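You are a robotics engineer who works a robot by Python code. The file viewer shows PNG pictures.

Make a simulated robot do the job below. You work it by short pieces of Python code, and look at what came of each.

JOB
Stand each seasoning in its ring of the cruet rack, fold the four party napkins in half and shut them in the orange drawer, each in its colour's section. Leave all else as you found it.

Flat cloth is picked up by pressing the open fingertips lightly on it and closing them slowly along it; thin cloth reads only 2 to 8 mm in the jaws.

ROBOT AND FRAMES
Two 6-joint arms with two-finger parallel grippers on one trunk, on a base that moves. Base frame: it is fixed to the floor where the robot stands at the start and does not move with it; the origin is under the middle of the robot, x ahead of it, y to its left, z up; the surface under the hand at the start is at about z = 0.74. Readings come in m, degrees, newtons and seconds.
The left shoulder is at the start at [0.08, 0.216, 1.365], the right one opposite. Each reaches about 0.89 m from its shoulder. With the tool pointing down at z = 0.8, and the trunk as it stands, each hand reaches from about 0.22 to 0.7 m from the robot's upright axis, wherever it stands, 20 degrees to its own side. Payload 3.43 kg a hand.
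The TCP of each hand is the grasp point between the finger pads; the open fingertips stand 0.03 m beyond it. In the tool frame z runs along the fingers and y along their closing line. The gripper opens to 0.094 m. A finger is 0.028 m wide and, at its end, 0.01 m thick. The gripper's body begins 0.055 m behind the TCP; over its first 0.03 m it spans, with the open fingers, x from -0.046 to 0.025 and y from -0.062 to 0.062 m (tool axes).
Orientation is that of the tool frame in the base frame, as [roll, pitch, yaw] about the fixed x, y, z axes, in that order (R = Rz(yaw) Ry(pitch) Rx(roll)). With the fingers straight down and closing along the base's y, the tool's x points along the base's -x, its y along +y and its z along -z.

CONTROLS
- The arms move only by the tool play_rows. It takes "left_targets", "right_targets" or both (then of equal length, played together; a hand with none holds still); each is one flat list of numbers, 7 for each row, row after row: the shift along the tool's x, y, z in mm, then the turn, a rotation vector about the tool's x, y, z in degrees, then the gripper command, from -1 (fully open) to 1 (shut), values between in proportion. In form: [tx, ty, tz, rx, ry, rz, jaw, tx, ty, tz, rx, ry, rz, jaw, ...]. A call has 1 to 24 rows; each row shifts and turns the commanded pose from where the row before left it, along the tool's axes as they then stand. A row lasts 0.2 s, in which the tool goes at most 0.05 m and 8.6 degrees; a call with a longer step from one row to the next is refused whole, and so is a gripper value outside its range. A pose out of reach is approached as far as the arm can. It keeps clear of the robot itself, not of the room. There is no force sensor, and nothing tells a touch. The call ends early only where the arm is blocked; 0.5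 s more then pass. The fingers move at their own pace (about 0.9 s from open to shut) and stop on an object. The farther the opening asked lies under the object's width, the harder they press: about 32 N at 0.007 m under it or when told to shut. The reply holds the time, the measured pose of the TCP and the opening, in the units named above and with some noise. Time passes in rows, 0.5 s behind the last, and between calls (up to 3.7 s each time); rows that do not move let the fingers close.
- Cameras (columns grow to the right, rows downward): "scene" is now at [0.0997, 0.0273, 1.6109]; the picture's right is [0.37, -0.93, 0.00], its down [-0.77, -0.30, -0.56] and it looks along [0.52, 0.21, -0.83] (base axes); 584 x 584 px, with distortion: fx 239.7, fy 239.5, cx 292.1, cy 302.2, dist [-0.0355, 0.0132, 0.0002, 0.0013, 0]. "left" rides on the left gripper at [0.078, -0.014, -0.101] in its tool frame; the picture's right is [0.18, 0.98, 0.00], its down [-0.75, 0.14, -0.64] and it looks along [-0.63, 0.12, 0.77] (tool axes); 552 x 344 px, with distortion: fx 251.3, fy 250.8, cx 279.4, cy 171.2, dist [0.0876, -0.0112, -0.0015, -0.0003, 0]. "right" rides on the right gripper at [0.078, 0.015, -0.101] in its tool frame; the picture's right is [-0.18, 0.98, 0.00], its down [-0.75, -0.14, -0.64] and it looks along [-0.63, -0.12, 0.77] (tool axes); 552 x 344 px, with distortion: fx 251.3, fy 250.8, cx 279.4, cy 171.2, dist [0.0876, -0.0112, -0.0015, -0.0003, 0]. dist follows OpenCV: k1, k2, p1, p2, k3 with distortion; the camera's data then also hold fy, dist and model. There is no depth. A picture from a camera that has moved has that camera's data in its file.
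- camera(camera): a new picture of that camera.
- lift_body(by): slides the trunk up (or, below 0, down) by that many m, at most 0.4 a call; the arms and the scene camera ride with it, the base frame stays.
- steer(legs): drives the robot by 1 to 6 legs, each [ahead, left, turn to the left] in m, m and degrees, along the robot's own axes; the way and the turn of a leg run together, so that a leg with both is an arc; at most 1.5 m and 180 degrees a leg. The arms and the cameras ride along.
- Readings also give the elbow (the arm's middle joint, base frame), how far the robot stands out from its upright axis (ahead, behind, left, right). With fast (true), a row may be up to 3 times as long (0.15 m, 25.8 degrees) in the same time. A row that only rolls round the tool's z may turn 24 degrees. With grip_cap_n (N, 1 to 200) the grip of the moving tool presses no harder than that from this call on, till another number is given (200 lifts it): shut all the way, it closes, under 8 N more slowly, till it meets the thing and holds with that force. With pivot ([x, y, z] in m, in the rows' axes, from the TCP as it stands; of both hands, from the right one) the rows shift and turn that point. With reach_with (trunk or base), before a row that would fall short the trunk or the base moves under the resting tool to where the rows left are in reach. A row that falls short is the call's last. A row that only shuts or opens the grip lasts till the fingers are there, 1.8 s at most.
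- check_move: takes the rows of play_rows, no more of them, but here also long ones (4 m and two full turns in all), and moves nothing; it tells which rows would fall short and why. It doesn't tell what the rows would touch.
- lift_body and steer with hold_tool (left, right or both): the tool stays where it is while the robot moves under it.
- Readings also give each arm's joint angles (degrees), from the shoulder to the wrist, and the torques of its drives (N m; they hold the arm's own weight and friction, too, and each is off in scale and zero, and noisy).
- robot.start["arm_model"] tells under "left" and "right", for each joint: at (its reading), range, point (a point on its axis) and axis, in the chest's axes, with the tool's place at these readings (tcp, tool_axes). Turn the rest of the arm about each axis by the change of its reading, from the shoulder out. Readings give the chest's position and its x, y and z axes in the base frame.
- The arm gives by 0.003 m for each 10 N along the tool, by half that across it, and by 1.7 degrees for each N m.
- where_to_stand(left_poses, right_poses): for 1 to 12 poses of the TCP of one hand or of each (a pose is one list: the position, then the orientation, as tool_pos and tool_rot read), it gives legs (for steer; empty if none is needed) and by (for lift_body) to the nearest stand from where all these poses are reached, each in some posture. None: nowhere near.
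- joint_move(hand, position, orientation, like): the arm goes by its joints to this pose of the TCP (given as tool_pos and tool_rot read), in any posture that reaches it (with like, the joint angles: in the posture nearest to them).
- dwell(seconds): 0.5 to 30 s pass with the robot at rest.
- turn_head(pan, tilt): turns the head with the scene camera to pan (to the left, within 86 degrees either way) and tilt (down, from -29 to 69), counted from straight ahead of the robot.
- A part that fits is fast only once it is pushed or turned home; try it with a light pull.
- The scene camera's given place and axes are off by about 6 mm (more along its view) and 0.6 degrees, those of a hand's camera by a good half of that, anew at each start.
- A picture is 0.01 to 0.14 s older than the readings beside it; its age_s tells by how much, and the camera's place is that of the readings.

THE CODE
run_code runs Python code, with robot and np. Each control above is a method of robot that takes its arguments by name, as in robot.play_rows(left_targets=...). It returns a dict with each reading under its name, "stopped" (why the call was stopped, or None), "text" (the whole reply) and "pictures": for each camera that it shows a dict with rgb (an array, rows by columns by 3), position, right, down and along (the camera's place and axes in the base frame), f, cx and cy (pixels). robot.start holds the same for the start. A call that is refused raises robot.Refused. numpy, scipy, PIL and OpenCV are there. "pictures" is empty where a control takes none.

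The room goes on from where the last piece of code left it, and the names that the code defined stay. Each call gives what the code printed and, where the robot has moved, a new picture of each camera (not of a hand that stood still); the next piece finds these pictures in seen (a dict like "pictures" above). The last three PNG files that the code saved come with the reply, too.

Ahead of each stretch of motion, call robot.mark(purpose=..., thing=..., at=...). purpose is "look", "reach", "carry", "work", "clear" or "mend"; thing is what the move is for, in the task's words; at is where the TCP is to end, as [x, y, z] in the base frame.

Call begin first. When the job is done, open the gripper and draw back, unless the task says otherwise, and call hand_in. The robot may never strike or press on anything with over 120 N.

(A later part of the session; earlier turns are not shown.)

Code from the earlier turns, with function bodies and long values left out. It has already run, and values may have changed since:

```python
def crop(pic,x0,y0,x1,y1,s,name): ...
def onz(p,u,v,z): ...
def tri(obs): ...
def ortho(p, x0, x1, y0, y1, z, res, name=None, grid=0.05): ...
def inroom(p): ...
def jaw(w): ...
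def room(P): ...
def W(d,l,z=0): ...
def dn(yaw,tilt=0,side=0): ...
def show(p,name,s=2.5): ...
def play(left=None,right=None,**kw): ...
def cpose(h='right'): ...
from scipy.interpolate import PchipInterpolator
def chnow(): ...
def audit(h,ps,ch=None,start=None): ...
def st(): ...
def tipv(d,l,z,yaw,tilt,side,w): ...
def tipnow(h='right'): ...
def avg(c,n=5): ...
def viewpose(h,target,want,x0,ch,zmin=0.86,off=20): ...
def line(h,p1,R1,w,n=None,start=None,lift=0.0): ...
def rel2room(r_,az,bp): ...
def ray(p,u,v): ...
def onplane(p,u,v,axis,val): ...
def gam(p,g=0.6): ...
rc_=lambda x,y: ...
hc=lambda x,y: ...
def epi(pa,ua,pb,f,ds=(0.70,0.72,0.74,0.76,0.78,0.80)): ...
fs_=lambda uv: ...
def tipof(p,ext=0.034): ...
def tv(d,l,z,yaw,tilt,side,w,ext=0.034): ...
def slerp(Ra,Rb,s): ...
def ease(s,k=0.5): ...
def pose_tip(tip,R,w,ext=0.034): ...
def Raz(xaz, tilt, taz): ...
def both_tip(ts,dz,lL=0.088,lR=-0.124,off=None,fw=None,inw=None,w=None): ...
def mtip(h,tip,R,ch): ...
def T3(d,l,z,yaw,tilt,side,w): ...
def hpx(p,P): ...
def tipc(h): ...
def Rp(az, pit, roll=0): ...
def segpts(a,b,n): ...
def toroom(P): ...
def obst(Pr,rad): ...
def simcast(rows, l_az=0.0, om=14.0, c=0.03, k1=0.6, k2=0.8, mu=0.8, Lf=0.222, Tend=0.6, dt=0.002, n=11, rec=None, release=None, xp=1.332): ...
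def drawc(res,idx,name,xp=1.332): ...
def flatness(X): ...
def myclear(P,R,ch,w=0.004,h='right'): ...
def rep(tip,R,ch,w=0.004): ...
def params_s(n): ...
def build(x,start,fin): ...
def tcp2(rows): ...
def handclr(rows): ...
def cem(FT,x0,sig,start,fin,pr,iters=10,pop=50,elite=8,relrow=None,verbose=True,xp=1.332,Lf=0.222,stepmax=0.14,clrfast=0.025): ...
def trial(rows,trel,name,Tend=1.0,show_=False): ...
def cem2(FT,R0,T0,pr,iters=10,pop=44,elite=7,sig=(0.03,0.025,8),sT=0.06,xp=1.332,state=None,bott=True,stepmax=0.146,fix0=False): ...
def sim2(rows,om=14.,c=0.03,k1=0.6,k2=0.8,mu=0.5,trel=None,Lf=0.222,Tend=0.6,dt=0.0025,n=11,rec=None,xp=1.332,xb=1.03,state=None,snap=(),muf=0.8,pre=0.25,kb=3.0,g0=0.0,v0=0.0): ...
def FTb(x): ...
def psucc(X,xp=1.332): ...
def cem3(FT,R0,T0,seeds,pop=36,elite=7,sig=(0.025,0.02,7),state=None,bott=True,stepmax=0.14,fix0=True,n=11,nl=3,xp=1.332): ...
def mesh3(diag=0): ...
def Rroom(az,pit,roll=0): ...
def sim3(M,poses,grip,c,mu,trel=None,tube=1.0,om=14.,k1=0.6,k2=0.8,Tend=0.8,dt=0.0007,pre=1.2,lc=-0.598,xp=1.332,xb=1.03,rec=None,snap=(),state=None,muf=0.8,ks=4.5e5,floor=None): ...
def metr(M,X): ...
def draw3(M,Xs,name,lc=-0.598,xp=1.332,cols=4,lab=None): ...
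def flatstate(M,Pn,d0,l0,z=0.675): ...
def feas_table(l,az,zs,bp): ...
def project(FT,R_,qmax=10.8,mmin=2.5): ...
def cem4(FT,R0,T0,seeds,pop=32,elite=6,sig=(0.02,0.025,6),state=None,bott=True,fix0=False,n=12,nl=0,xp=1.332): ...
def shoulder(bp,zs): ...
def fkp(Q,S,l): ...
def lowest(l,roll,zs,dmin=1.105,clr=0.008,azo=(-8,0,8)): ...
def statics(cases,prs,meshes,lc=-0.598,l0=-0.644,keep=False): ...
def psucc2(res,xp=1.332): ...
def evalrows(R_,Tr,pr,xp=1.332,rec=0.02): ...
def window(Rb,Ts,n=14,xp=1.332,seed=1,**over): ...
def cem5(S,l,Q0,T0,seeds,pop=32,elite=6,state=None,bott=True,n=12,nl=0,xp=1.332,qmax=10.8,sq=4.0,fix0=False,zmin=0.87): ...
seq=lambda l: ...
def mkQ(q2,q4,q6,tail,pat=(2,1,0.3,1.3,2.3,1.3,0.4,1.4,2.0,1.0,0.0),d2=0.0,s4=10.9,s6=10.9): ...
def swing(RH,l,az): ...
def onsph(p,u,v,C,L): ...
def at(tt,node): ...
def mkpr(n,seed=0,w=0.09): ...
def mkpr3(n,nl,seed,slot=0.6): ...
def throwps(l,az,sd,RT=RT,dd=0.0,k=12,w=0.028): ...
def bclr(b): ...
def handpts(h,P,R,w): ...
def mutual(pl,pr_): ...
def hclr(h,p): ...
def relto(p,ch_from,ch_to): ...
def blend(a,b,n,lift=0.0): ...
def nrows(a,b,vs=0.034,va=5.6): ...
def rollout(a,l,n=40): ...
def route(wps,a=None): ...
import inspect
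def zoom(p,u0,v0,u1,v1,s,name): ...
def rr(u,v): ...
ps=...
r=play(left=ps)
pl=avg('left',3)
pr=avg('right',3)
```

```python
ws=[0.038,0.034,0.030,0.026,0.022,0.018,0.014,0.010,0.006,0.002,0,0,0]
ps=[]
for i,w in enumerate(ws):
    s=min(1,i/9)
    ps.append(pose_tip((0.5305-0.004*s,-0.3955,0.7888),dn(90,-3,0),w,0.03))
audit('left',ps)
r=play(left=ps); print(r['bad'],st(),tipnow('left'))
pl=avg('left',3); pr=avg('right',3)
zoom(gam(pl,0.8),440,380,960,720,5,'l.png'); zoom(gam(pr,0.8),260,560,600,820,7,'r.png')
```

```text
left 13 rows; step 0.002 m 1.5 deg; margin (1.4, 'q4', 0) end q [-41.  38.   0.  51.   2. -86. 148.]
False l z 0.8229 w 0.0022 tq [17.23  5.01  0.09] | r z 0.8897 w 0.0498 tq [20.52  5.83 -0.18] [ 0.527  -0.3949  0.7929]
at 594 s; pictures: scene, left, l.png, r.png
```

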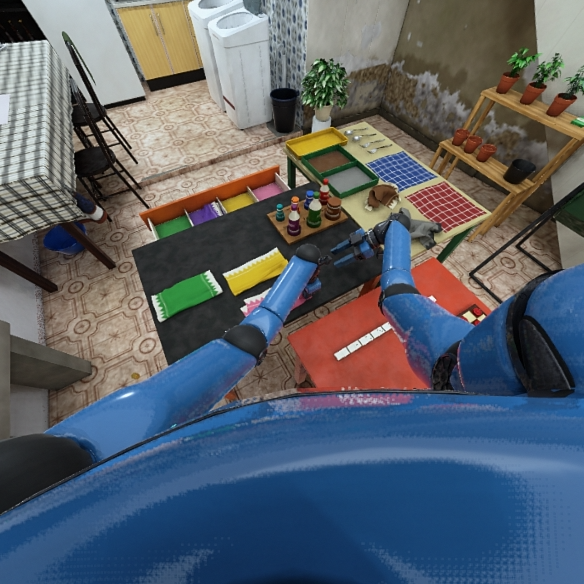

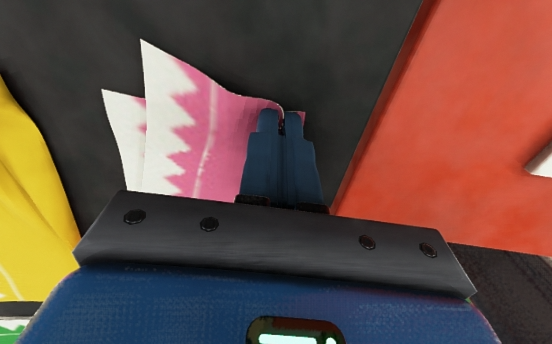

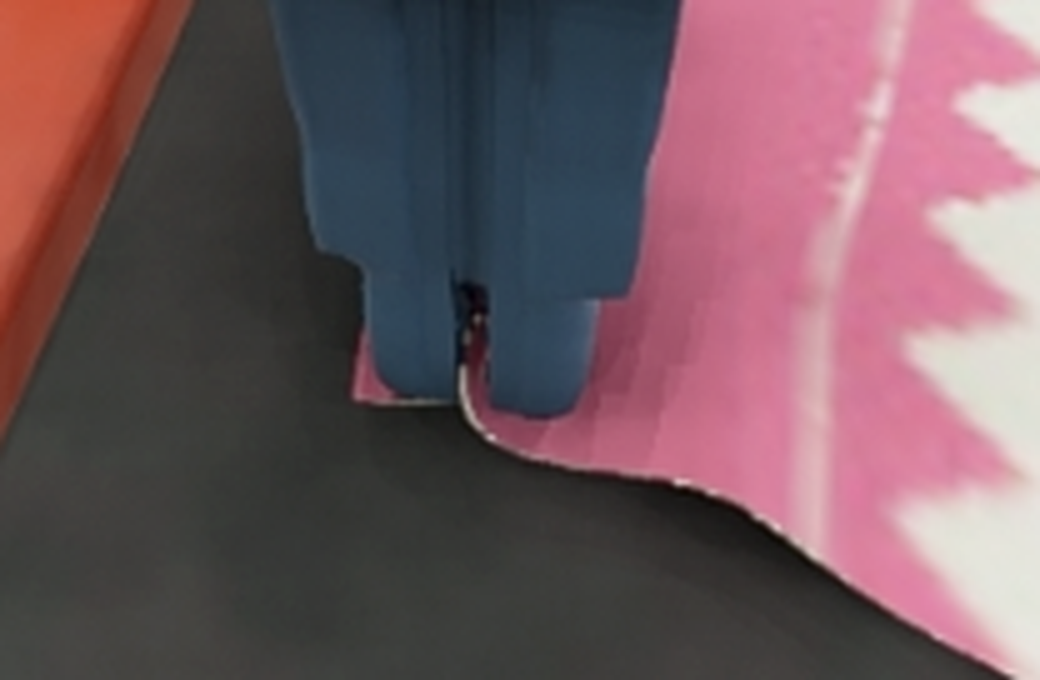

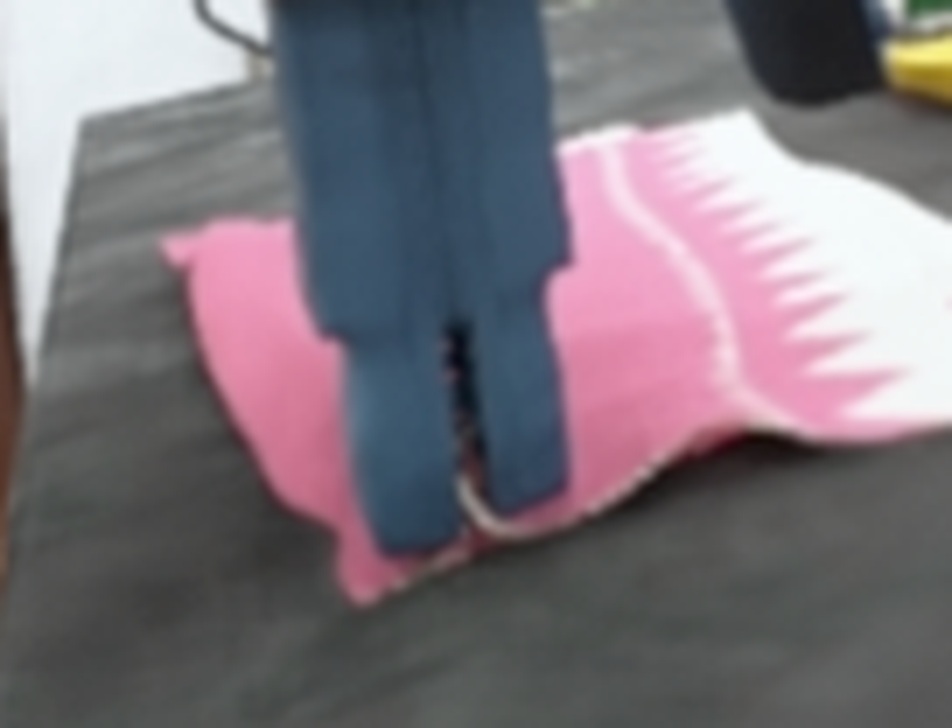

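```python
ortho(inroom(pl),0.47,0.67,-0.46,-0.30,0.7905,0.00025,'o.png',grid=0.02)
ortho(inroom(pr),0.47,0.67,-0.46,-0.13,0.7905,0.0004,'o2.png',grid=0.02)
show(gam(pr,0.8),'r.png')
for u,v in [(103,90),(141,39),(305,112)]: print(np.round(room(onz(pl,u,v,0.7905)),4))
```

```text
[ 0.6213 -0.403   0.7905]
[ 0.5984 -0.4325  0.7905]
[ 0.5123 -0.4122  0.7905]
at 594 s; pictures: o.png, o2.png, r.png
```

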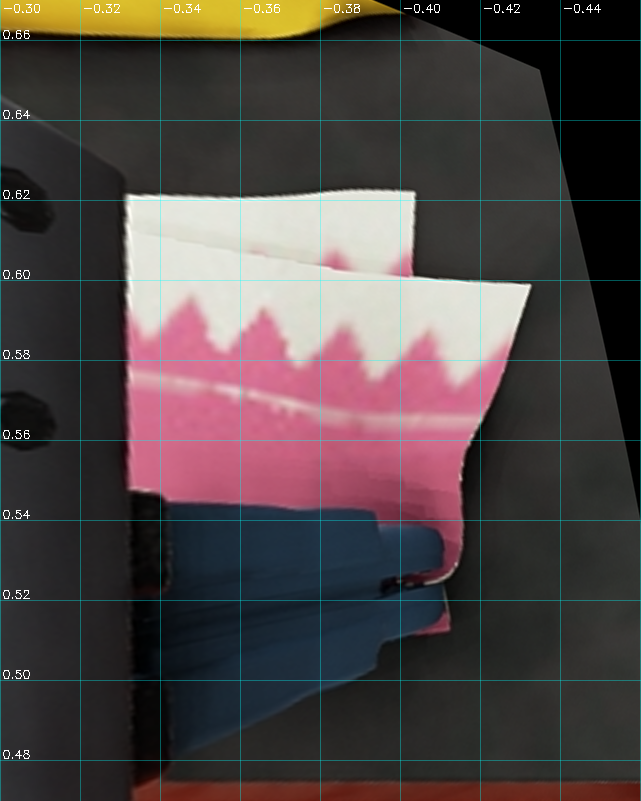

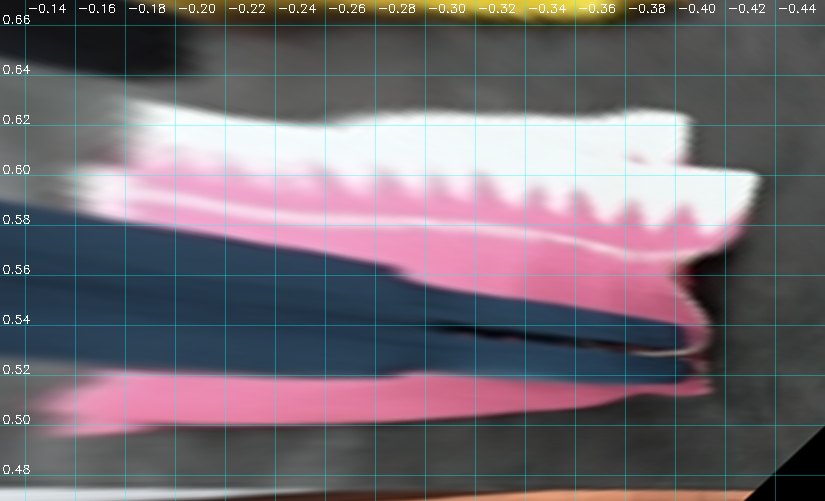

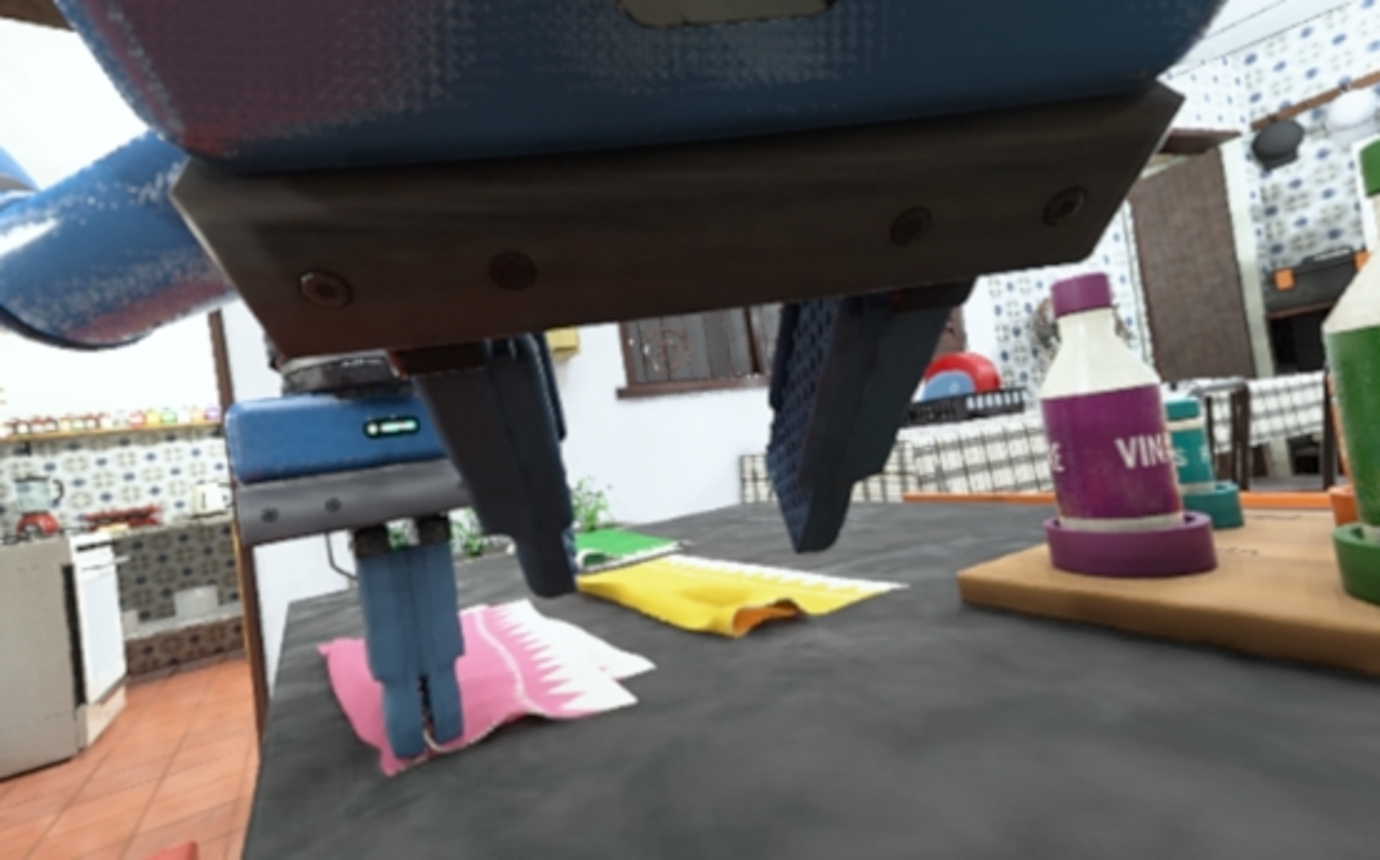

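```python
ws=[0.007,0.012,0.017,0.021,0.025,0.025,0.025]
ds=[0.5265,0.5285,0.531,0.5335,0.5355,0.5375,0.538]
ps=[pose_tip((d_,-0.3955+0.002*i/6,0.789),dn(90,-3-2*i/6,0.3),w,0.03) for i,(d_,w) in enumerate(zip(ds,ws))]
audit('left',ps)
r=play(left=ps); print(r['bad'],st(),tipnow('left'))
pl=avg('left',3); pr=avg('right',3)
ortho(inroom(pl),0.47,0.67,-0.46,-0.30,0.7905,0.00025,'o.png',grid=0.02); zoom(gam(pr,0.8),260,540,760,820,6,'r.png')
```

```text
left 7 rows; step 0.003 m 0.3 deg; margin (2.2, 'q4', 0) end q [-39.  37.   0.  51.   3. -85. 147.]
False l z 0.8211 w 0.0251 tq [1.752e+01 4.800e+00 1.000e-02] | r z 0.8899 w 0.0498 tq [20.49  5.8  -0.16] [ 0.5375 -0.3936  0.7912]
at 595 s; pictures: scene, left, o.png, r.png
```

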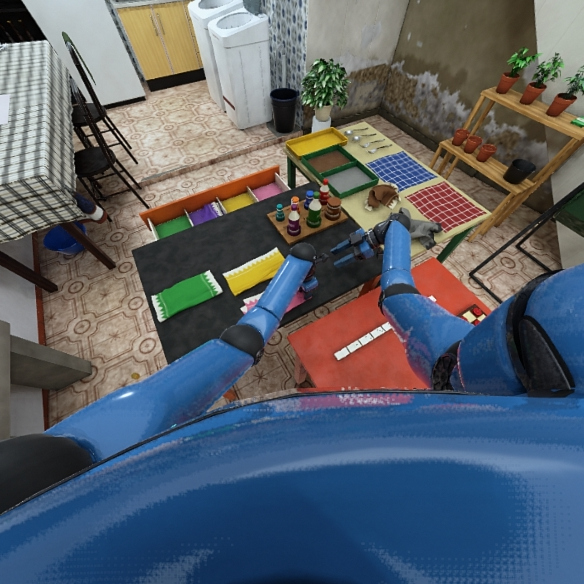

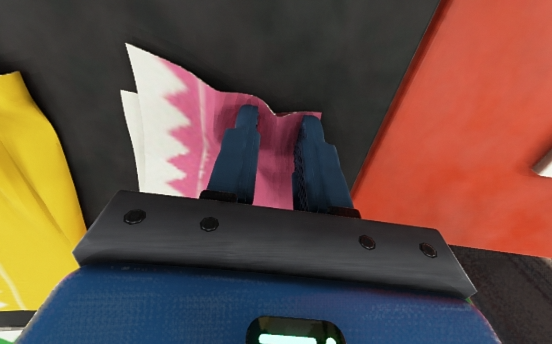

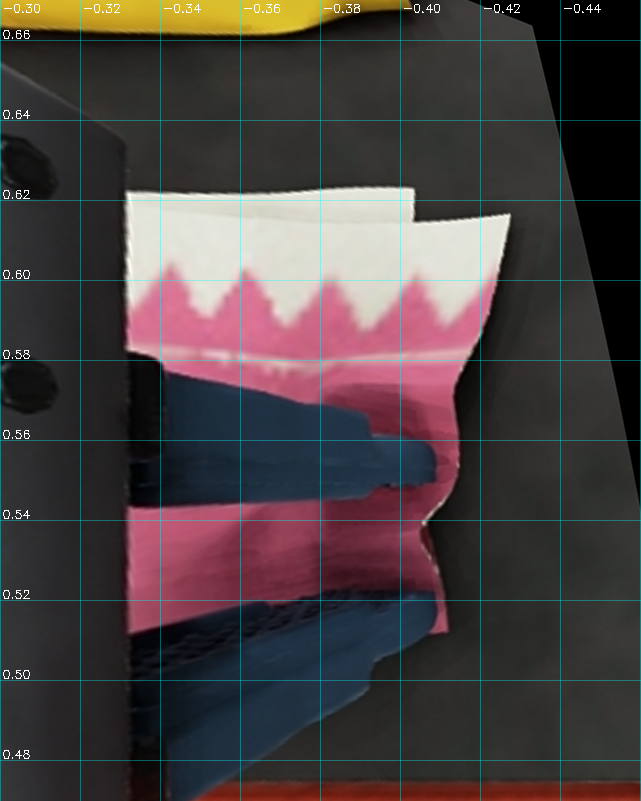

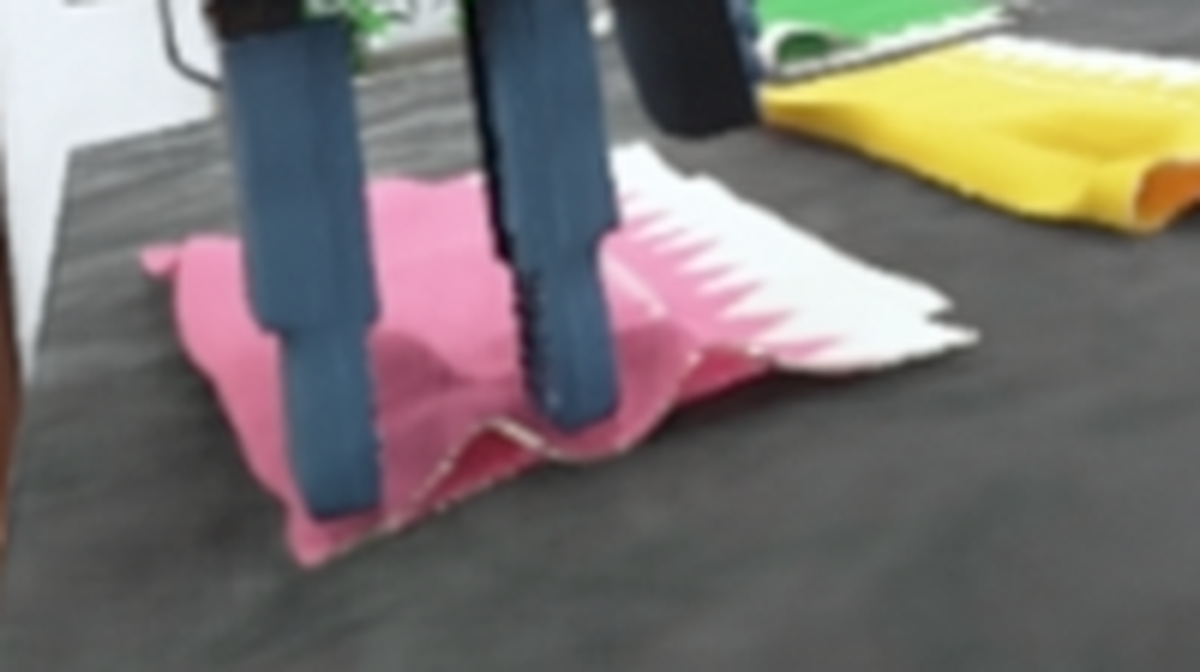

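```python
ps=[pose_tip(t,dn(90,tl,sd),w,0.03) for t,tl,sd,w in [((0.538,-0.3935,0.795),-5,0,0.025),((0.536,-0.394,0.802),-4.5,-0.5,0.025),((0.529,-0.3945,0.806),-3.5,-1.5,0.031),((0.523,-0.395,0.806),-2.5,-2,0.031),((0.521,-0.395,0.804),-2,-2.3,0.031)]]
audit('left',ps)
r=play(left=ps); print(r['bad'],st(),tipnow('left'))
pl=avg('left',3); pr=avg('right',3)
ortho(inroom(pl),0.47,0.67,-0.46,-0.30,0.7905,0.00025,'o.png',grid=0.02); zoom(gam(pr,0.8),260,540,760,820,6,'r.png')
```

```text
left 5 rows; step 0.009 m 1.4 deg; margin (4.8, 'q4', 0) end q [-42.  36.   0.  56.  -1. -89. 150.]
False l z 0.8340 w 0.0315 tq [20.63  6.71  0.04] | r z 0.8896 w 0.0498 tq [20.4   5.78 -0.14] [ 0.5201 -0.3948  0.804 ]
at 597 s; pictures: scene, left, o.png, r.png
```

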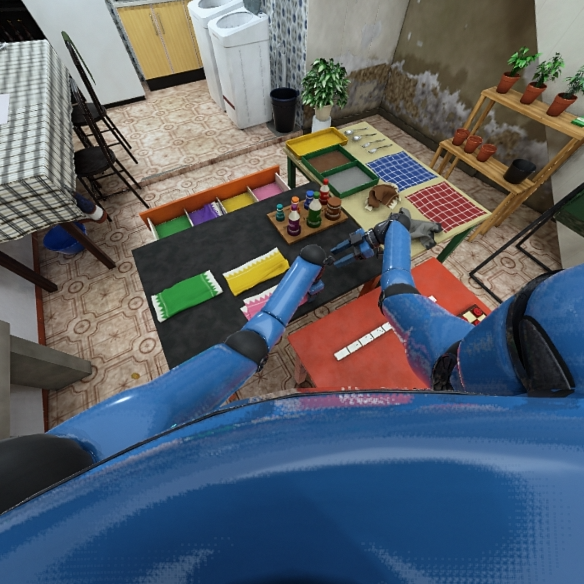

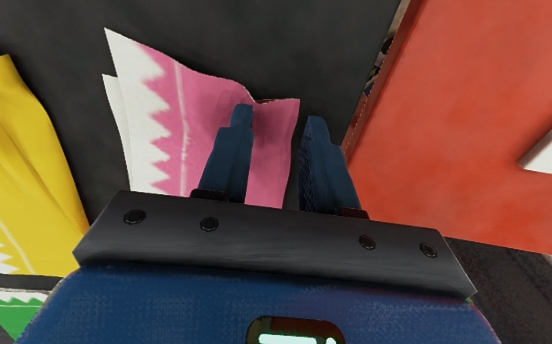

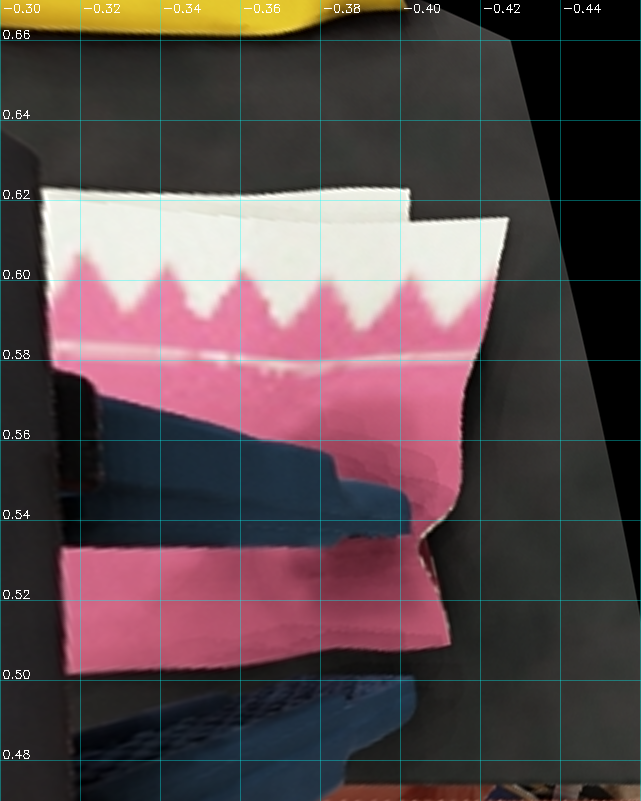

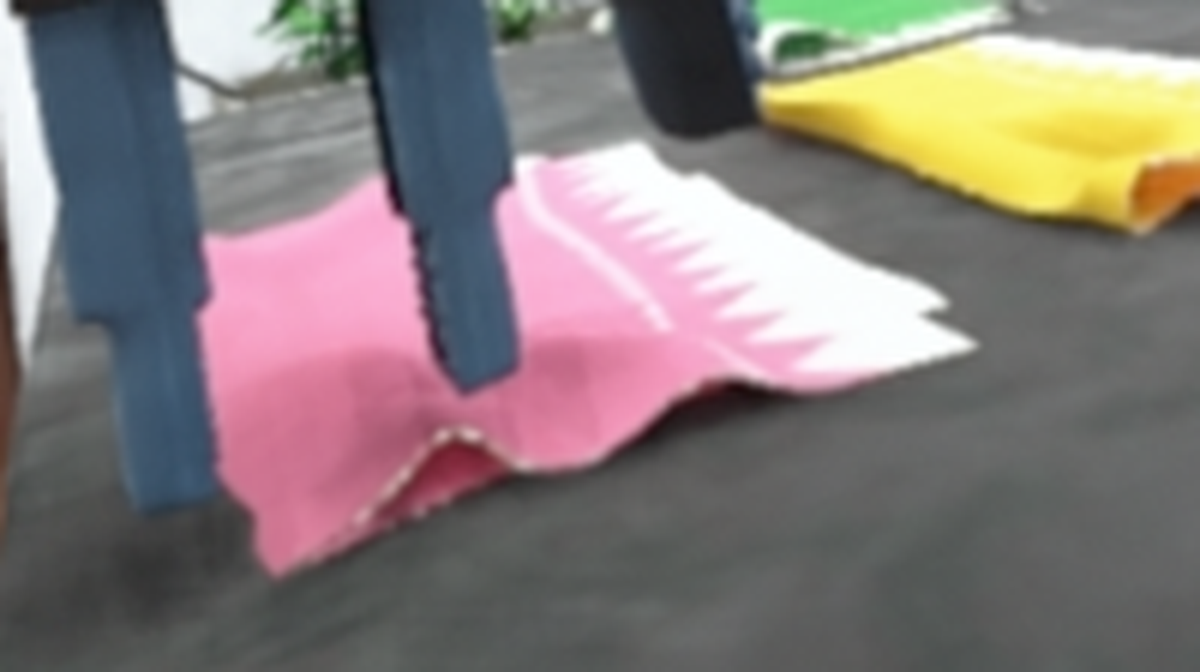

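```python
ps=[pose_tip(t,dn(90,tl,sd),w,0.03) for t,tl,sd,w in [((0.5225,-0.3955,0.801),-1.5,-1.7,0.036),((0.5225,-0.3955,0.796),-1.5,-1.7,0.036),((0.5222,-0.3955,0.7915),-1.5,-1.7,0.036),((0.5222,-0.3955,0.7882),-1.5,-1.7,0.036),((0.5222,-0.3955,0.7882),-1.5,-1.7,0.036)]]
ws=[0.032,0.028,0.024,0.020,0.016]
for i,w in enumerate(ws):
    wp=w+0.004
    ps.append(pose_tip((0.5402-wp/2,-0.3955,0.7882),dn(90,-1.5-0.3*i,-1.7-0.15*i),w,0.03))
ps.append(pose_tip((0.5402-0.008,-0.3955,0.7882),dn(90,-3,-2.5),0.016,0.03))
audit('left',ps)
r=play(left=ps); print(r['bad'],st(),tipnow('left'))
pl=avg('left',3); pr=avg('right',3)
ortho(inroom(pl),0.47,0.67,-0.46,-0.30,0.7905,0.00025,'o.png',grid=0.02); zoom(gam(pr,0.8),260,540,760,820,6,'r.png')
```

```text
left 11 rows; step 0.005 m 0.8 deg; margin (2.9, 'q4', 5) end q [-41.  37.   0.  52.  -1. -85. 149.]
False l z 0.8214 w 0.0157 tq [17.13  5.38  0.28] | r z 0.8898 w 0.0498 tq [20.45  5.73 -0.16] [ 0.5318 -0.3968  0.7915]
at 605 s; pictures: scene, left, o.png, r.png
```

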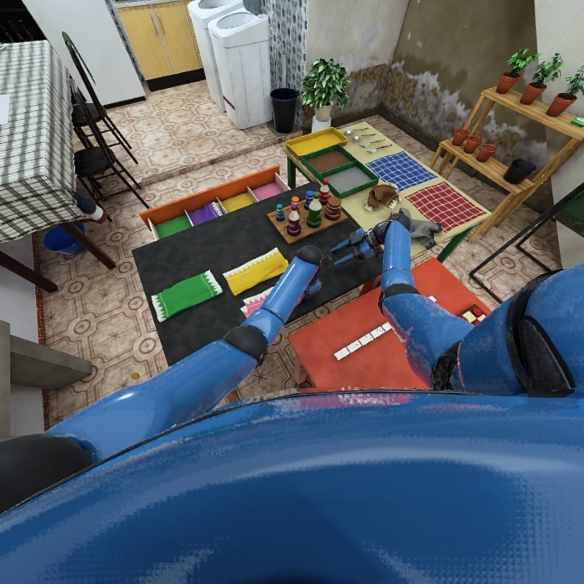

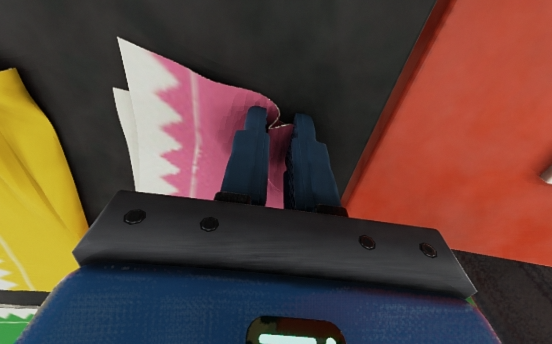

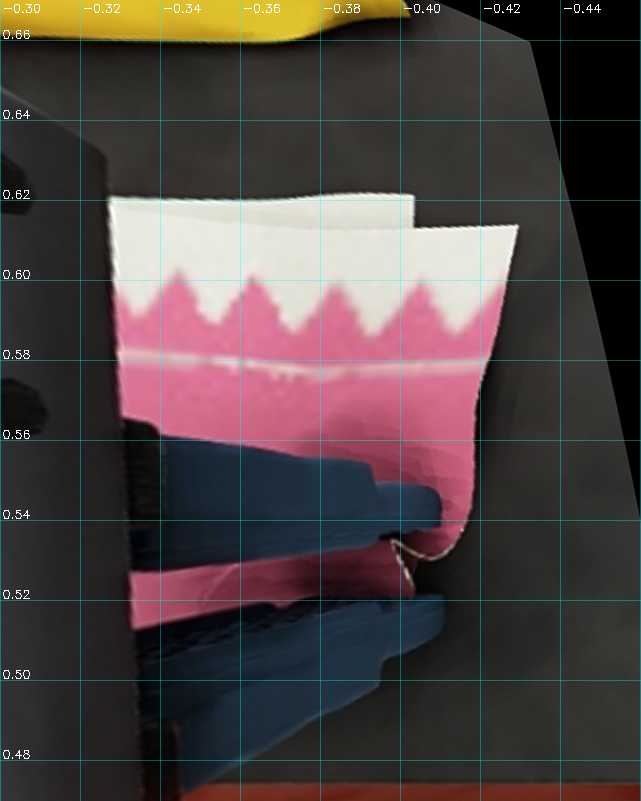

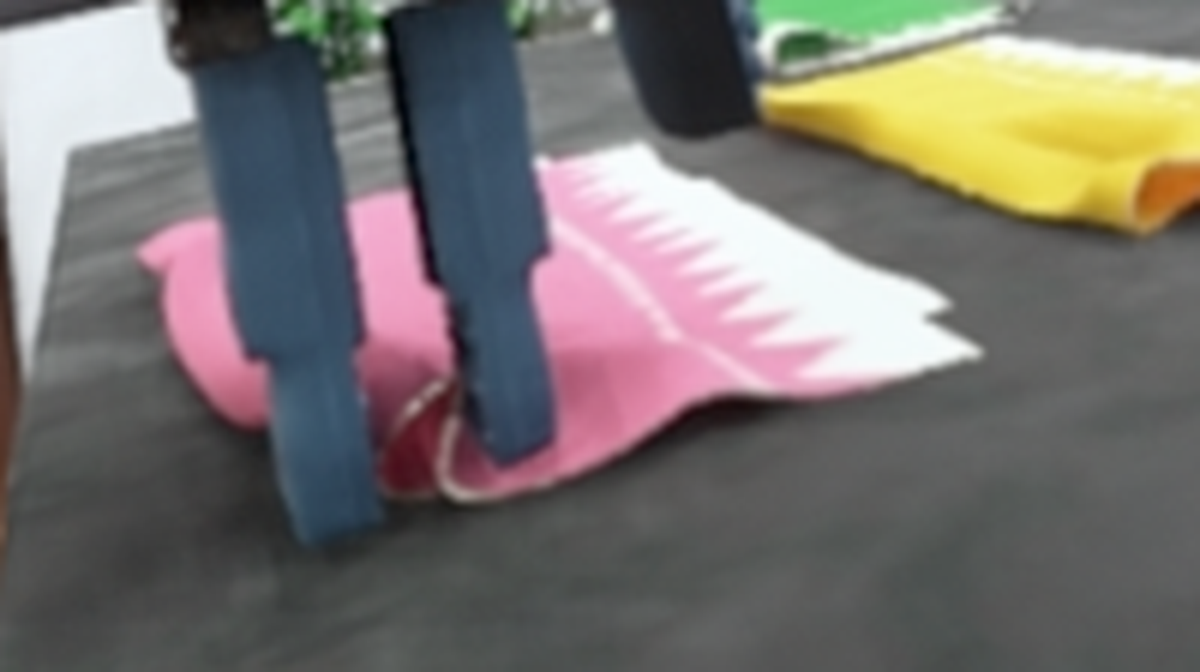

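```python
ps=[]
for d_,w,tl in [(0.532,0.012,-3.2),(0.5335,0.008,-3.6),(0.535,0.004,-4),(0.5365,0,-4.3),(0.537,0,-4.5),(0.537,0,-4.5)]:
    ps.append(pose_tip((d_,-0.3955,0.7892),dn(90,tl,-2.7),w,0.03))
audit('left',ps)
r=play(left=ps); print(r['bad'],st(),tipnow('left'))
pl=avg('left',3); pr=avg('right',3)
ortho(inroom(pl),0.47,0.67,-0.46,-0.30,0.7905,0.00025,'o.png',grid=0.02); zoom(gam(pr,0.8),260,540,760,820,6,'r.png')
```

```text
left 6 rows; step 0.002 m 0.4 deg; margin (3.6, 'q4', 0) end q [-40.  36.   0.  53.   0. -84. 148.]
False l z 0.8219 w 0.0064 tq [19.01  5.58  0.9 ] | r z 0.8901 w 0.0498 tq [20.39  5.95 -0.16] [ 0.5354 -0.3951  0.792 ]
at 606 s; pictures: scene, left, o.png, r.png
```

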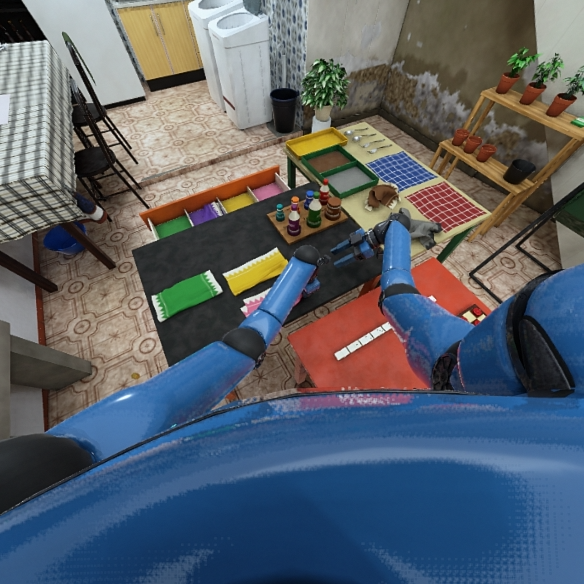

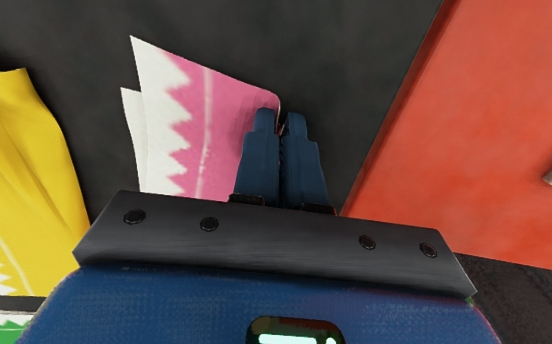

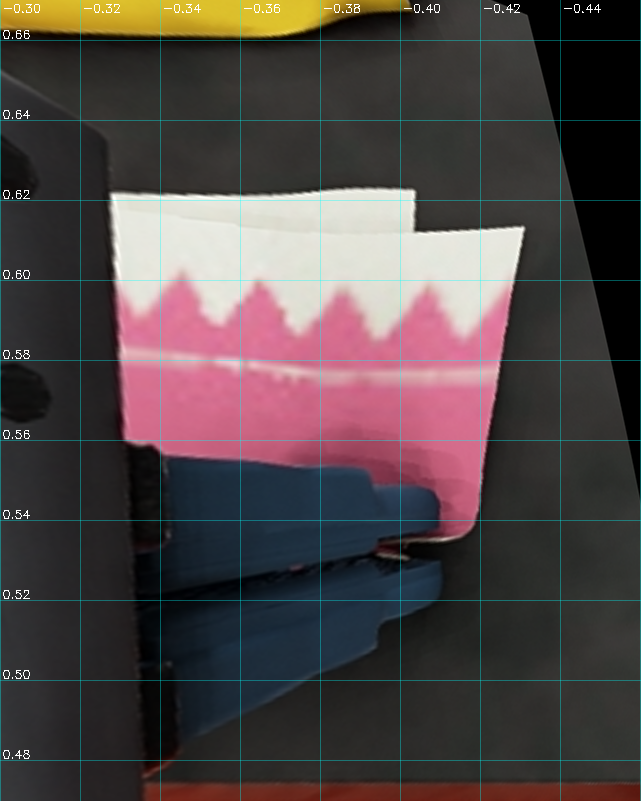

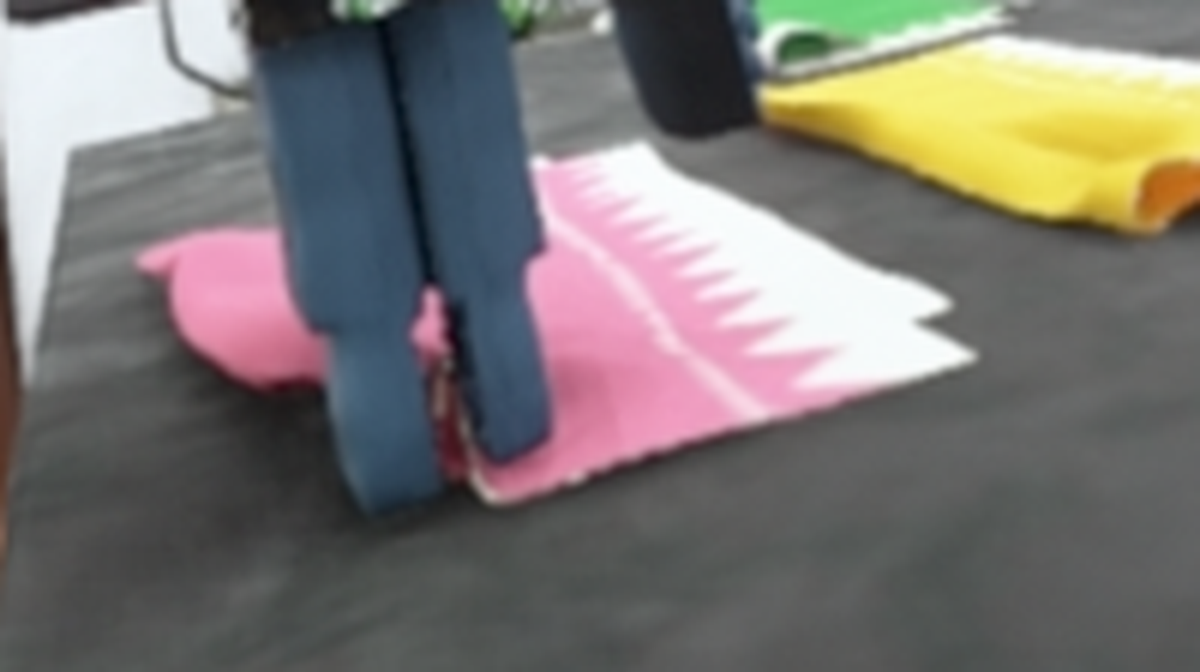

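```python
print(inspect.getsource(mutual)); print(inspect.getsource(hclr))
def tiptraj(ts,vals):
    f=PchipInterpolator(ts,np.array(vals,float),axis=0)
    return [pose_tip(tuple(v[:3]),dn(*v[3:6]),v[6],0.03) for v in (f(i) for i in range(1,int(ts[-1])+1))]
lift=tiptraj([0,2,5,8,12],[(0.537,-0.3955,0.7892,90,-4.5,-2.7,0),(0.538,-0.395,0.802,90,-6,-3,0),(0.548,-0.394,0.830,88,-13,-4,0),(0.570,-0.392,0.860,84,-22,-6,0),(0.598,-0.390,0.878,80,-30,-8,0)])
audit('left',lift)
pr0=cpose('right')+(jaw(0.05),)
print([round(mutual(p,pr0),3) if np.isscalar(mutual(p,pr0)) else mutual(p,pr0) for p in lift])
for dz in (0.044,0.038,0.034,0.030):
  for tl in (54,60,66):
    c=pose_tip((0.60,-0.378,0.878-dz),dn(75,tl,0),0.004,0.03)
    print(dz,tl,mutual(lift[-1],c),hclr('right',c),np.round(mtip('right',(0.60,-0.378,0.878-dz),dn(75,tl,0),chnow()),1))
```

```text
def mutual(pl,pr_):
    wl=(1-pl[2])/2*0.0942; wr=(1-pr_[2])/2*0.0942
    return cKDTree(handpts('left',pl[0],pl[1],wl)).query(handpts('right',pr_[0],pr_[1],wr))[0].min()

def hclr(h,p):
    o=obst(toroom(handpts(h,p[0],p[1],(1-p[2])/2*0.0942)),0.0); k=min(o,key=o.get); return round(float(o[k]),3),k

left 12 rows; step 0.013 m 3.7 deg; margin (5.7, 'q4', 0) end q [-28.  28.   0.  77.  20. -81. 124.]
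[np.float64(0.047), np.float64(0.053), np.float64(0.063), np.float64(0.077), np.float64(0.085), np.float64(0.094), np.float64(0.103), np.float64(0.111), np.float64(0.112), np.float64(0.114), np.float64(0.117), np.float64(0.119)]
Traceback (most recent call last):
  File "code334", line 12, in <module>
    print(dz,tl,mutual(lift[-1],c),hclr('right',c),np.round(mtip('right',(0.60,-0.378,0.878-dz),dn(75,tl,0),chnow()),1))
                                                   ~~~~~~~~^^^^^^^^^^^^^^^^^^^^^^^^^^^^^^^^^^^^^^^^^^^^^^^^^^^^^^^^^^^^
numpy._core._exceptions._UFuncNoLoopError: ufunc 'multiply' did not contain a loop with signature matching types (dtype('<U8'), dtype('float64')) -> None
at 606 s; pictures: none, as the robot has not moved
```

```python
for dz in (0.044,0.038,0.034,0.030):
  for tl in (54,60,66):
    c=pose_tip((0.60,-0.378,0.878-dz),dn(75,tl,0),0.004,0.03)
    print(dz,tl,round(mutual(lift[-1],c),4),hclr('right',c),mtip('right',(0.60,-0.378,0.878-dz),dn(75,tl,0),chnow()))
robot.mark(purpose='carry',thing='pink napkin',at=[float(x) for x in lift[-1][0]])
r=play(left=lift); print(r['bad'],st(),tipnow('left'))
pl=avg('left',3); pr=avg('right',3)
show(gam(pl,0.8),'l.png'); show(gam(pr,0.8),'r.png')
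```

```text
0.044 54 0.0118 (0.031, 'table')   8.3 q4
0.044 60 0.0163 (0.015, 'table')   1.1 q4
0.044 66 0.0184 (0.0, 'table')  -8.5 q4
0.038 54 0.0065 (0.037, 'table')   9.8 q4
0.038 60 0.0112 (0.021, 'table')   2.9 q4
0.038 66 0.013 (0.006, 'table')  -6.0 q4
0.034 54 0.004 (0.041, 'table')  10.8 q4
0.034 60 0.0079 (0.025, 'table')   4.1 q4
0.034 66 0.0099 (0.01, 'table')  -4.4 q4
0.03 54 0.0028 (0.045, 'table')  11.7 q4
0.03 60 0.0045 (0.029, 'table')   5.2 q4
0.03 66 0.0062 (0.014, 'table')  -3.0 q4
False l z 0.9020 w 0.0023 tq [18.11  7.61  0.65] | r z 0.8888 w 0.0498 tq [20.54  5.75 -0.15] [ 0.6002 -0.389   0.8763]
at 609 s; pictures: scene, left, l.png, r.png
```

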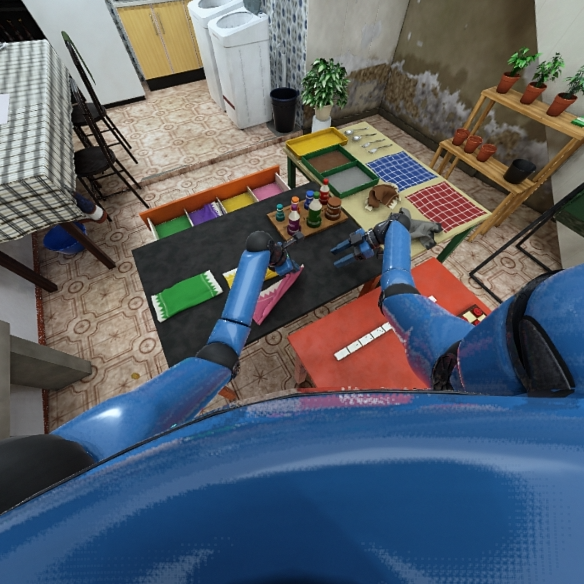

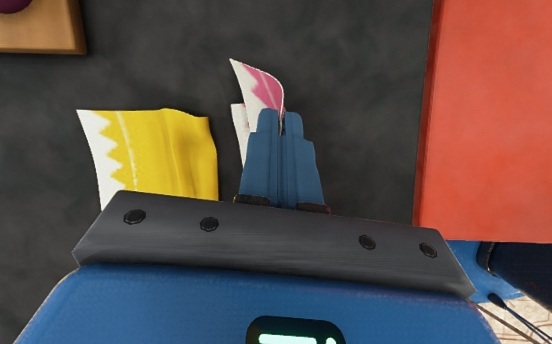

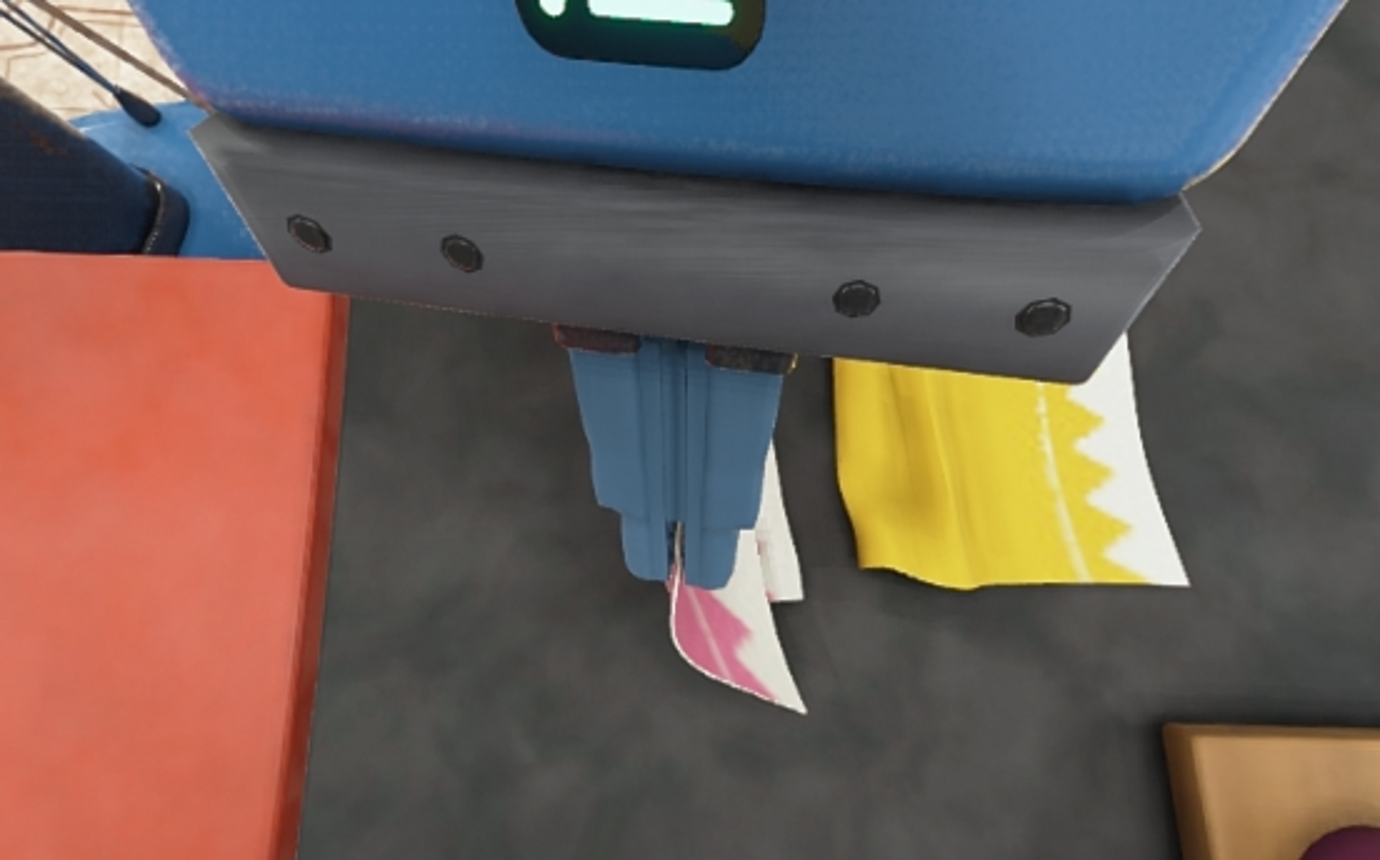

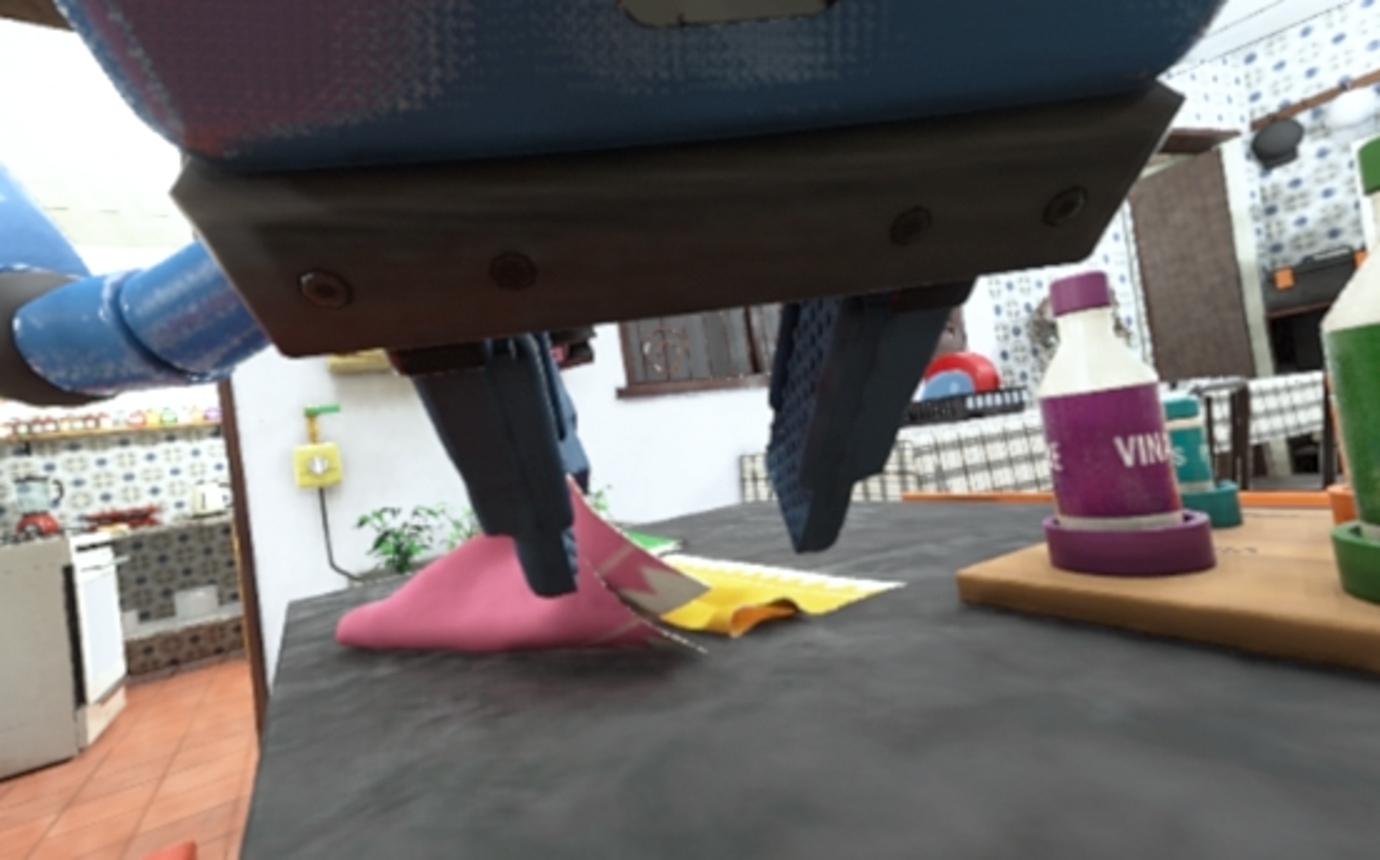

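```python
for nm,(a,b) in {'top':((806,713),(710,586)),'bot':((802,599),(706,652))}.items():
    X,e=tri([(pl,*rr(*a)),(pr,*rr(*b))]); print(nm,np.round(room(X),4),e)
zoom(gam(pl,0.8),580,440,900,740,7,'l.png'); zoom(gam(pr,0.7),500,430,780,690,9,'r.png')
ps_=avg('scene',5); crop(ps_,230,240,330,340,9,'s.png')
```

```text
top [ 0.6365 -0.444   0.8296] [array([1.2, 0.7]), array([-0.8,  0.4])]
bot [ 0.6461 -0.4153  0.7934] [array([0.4, 0.2]), array([-0.3,  0.1])]
at 609 s; pictures: l.png, r.png, s.png
```

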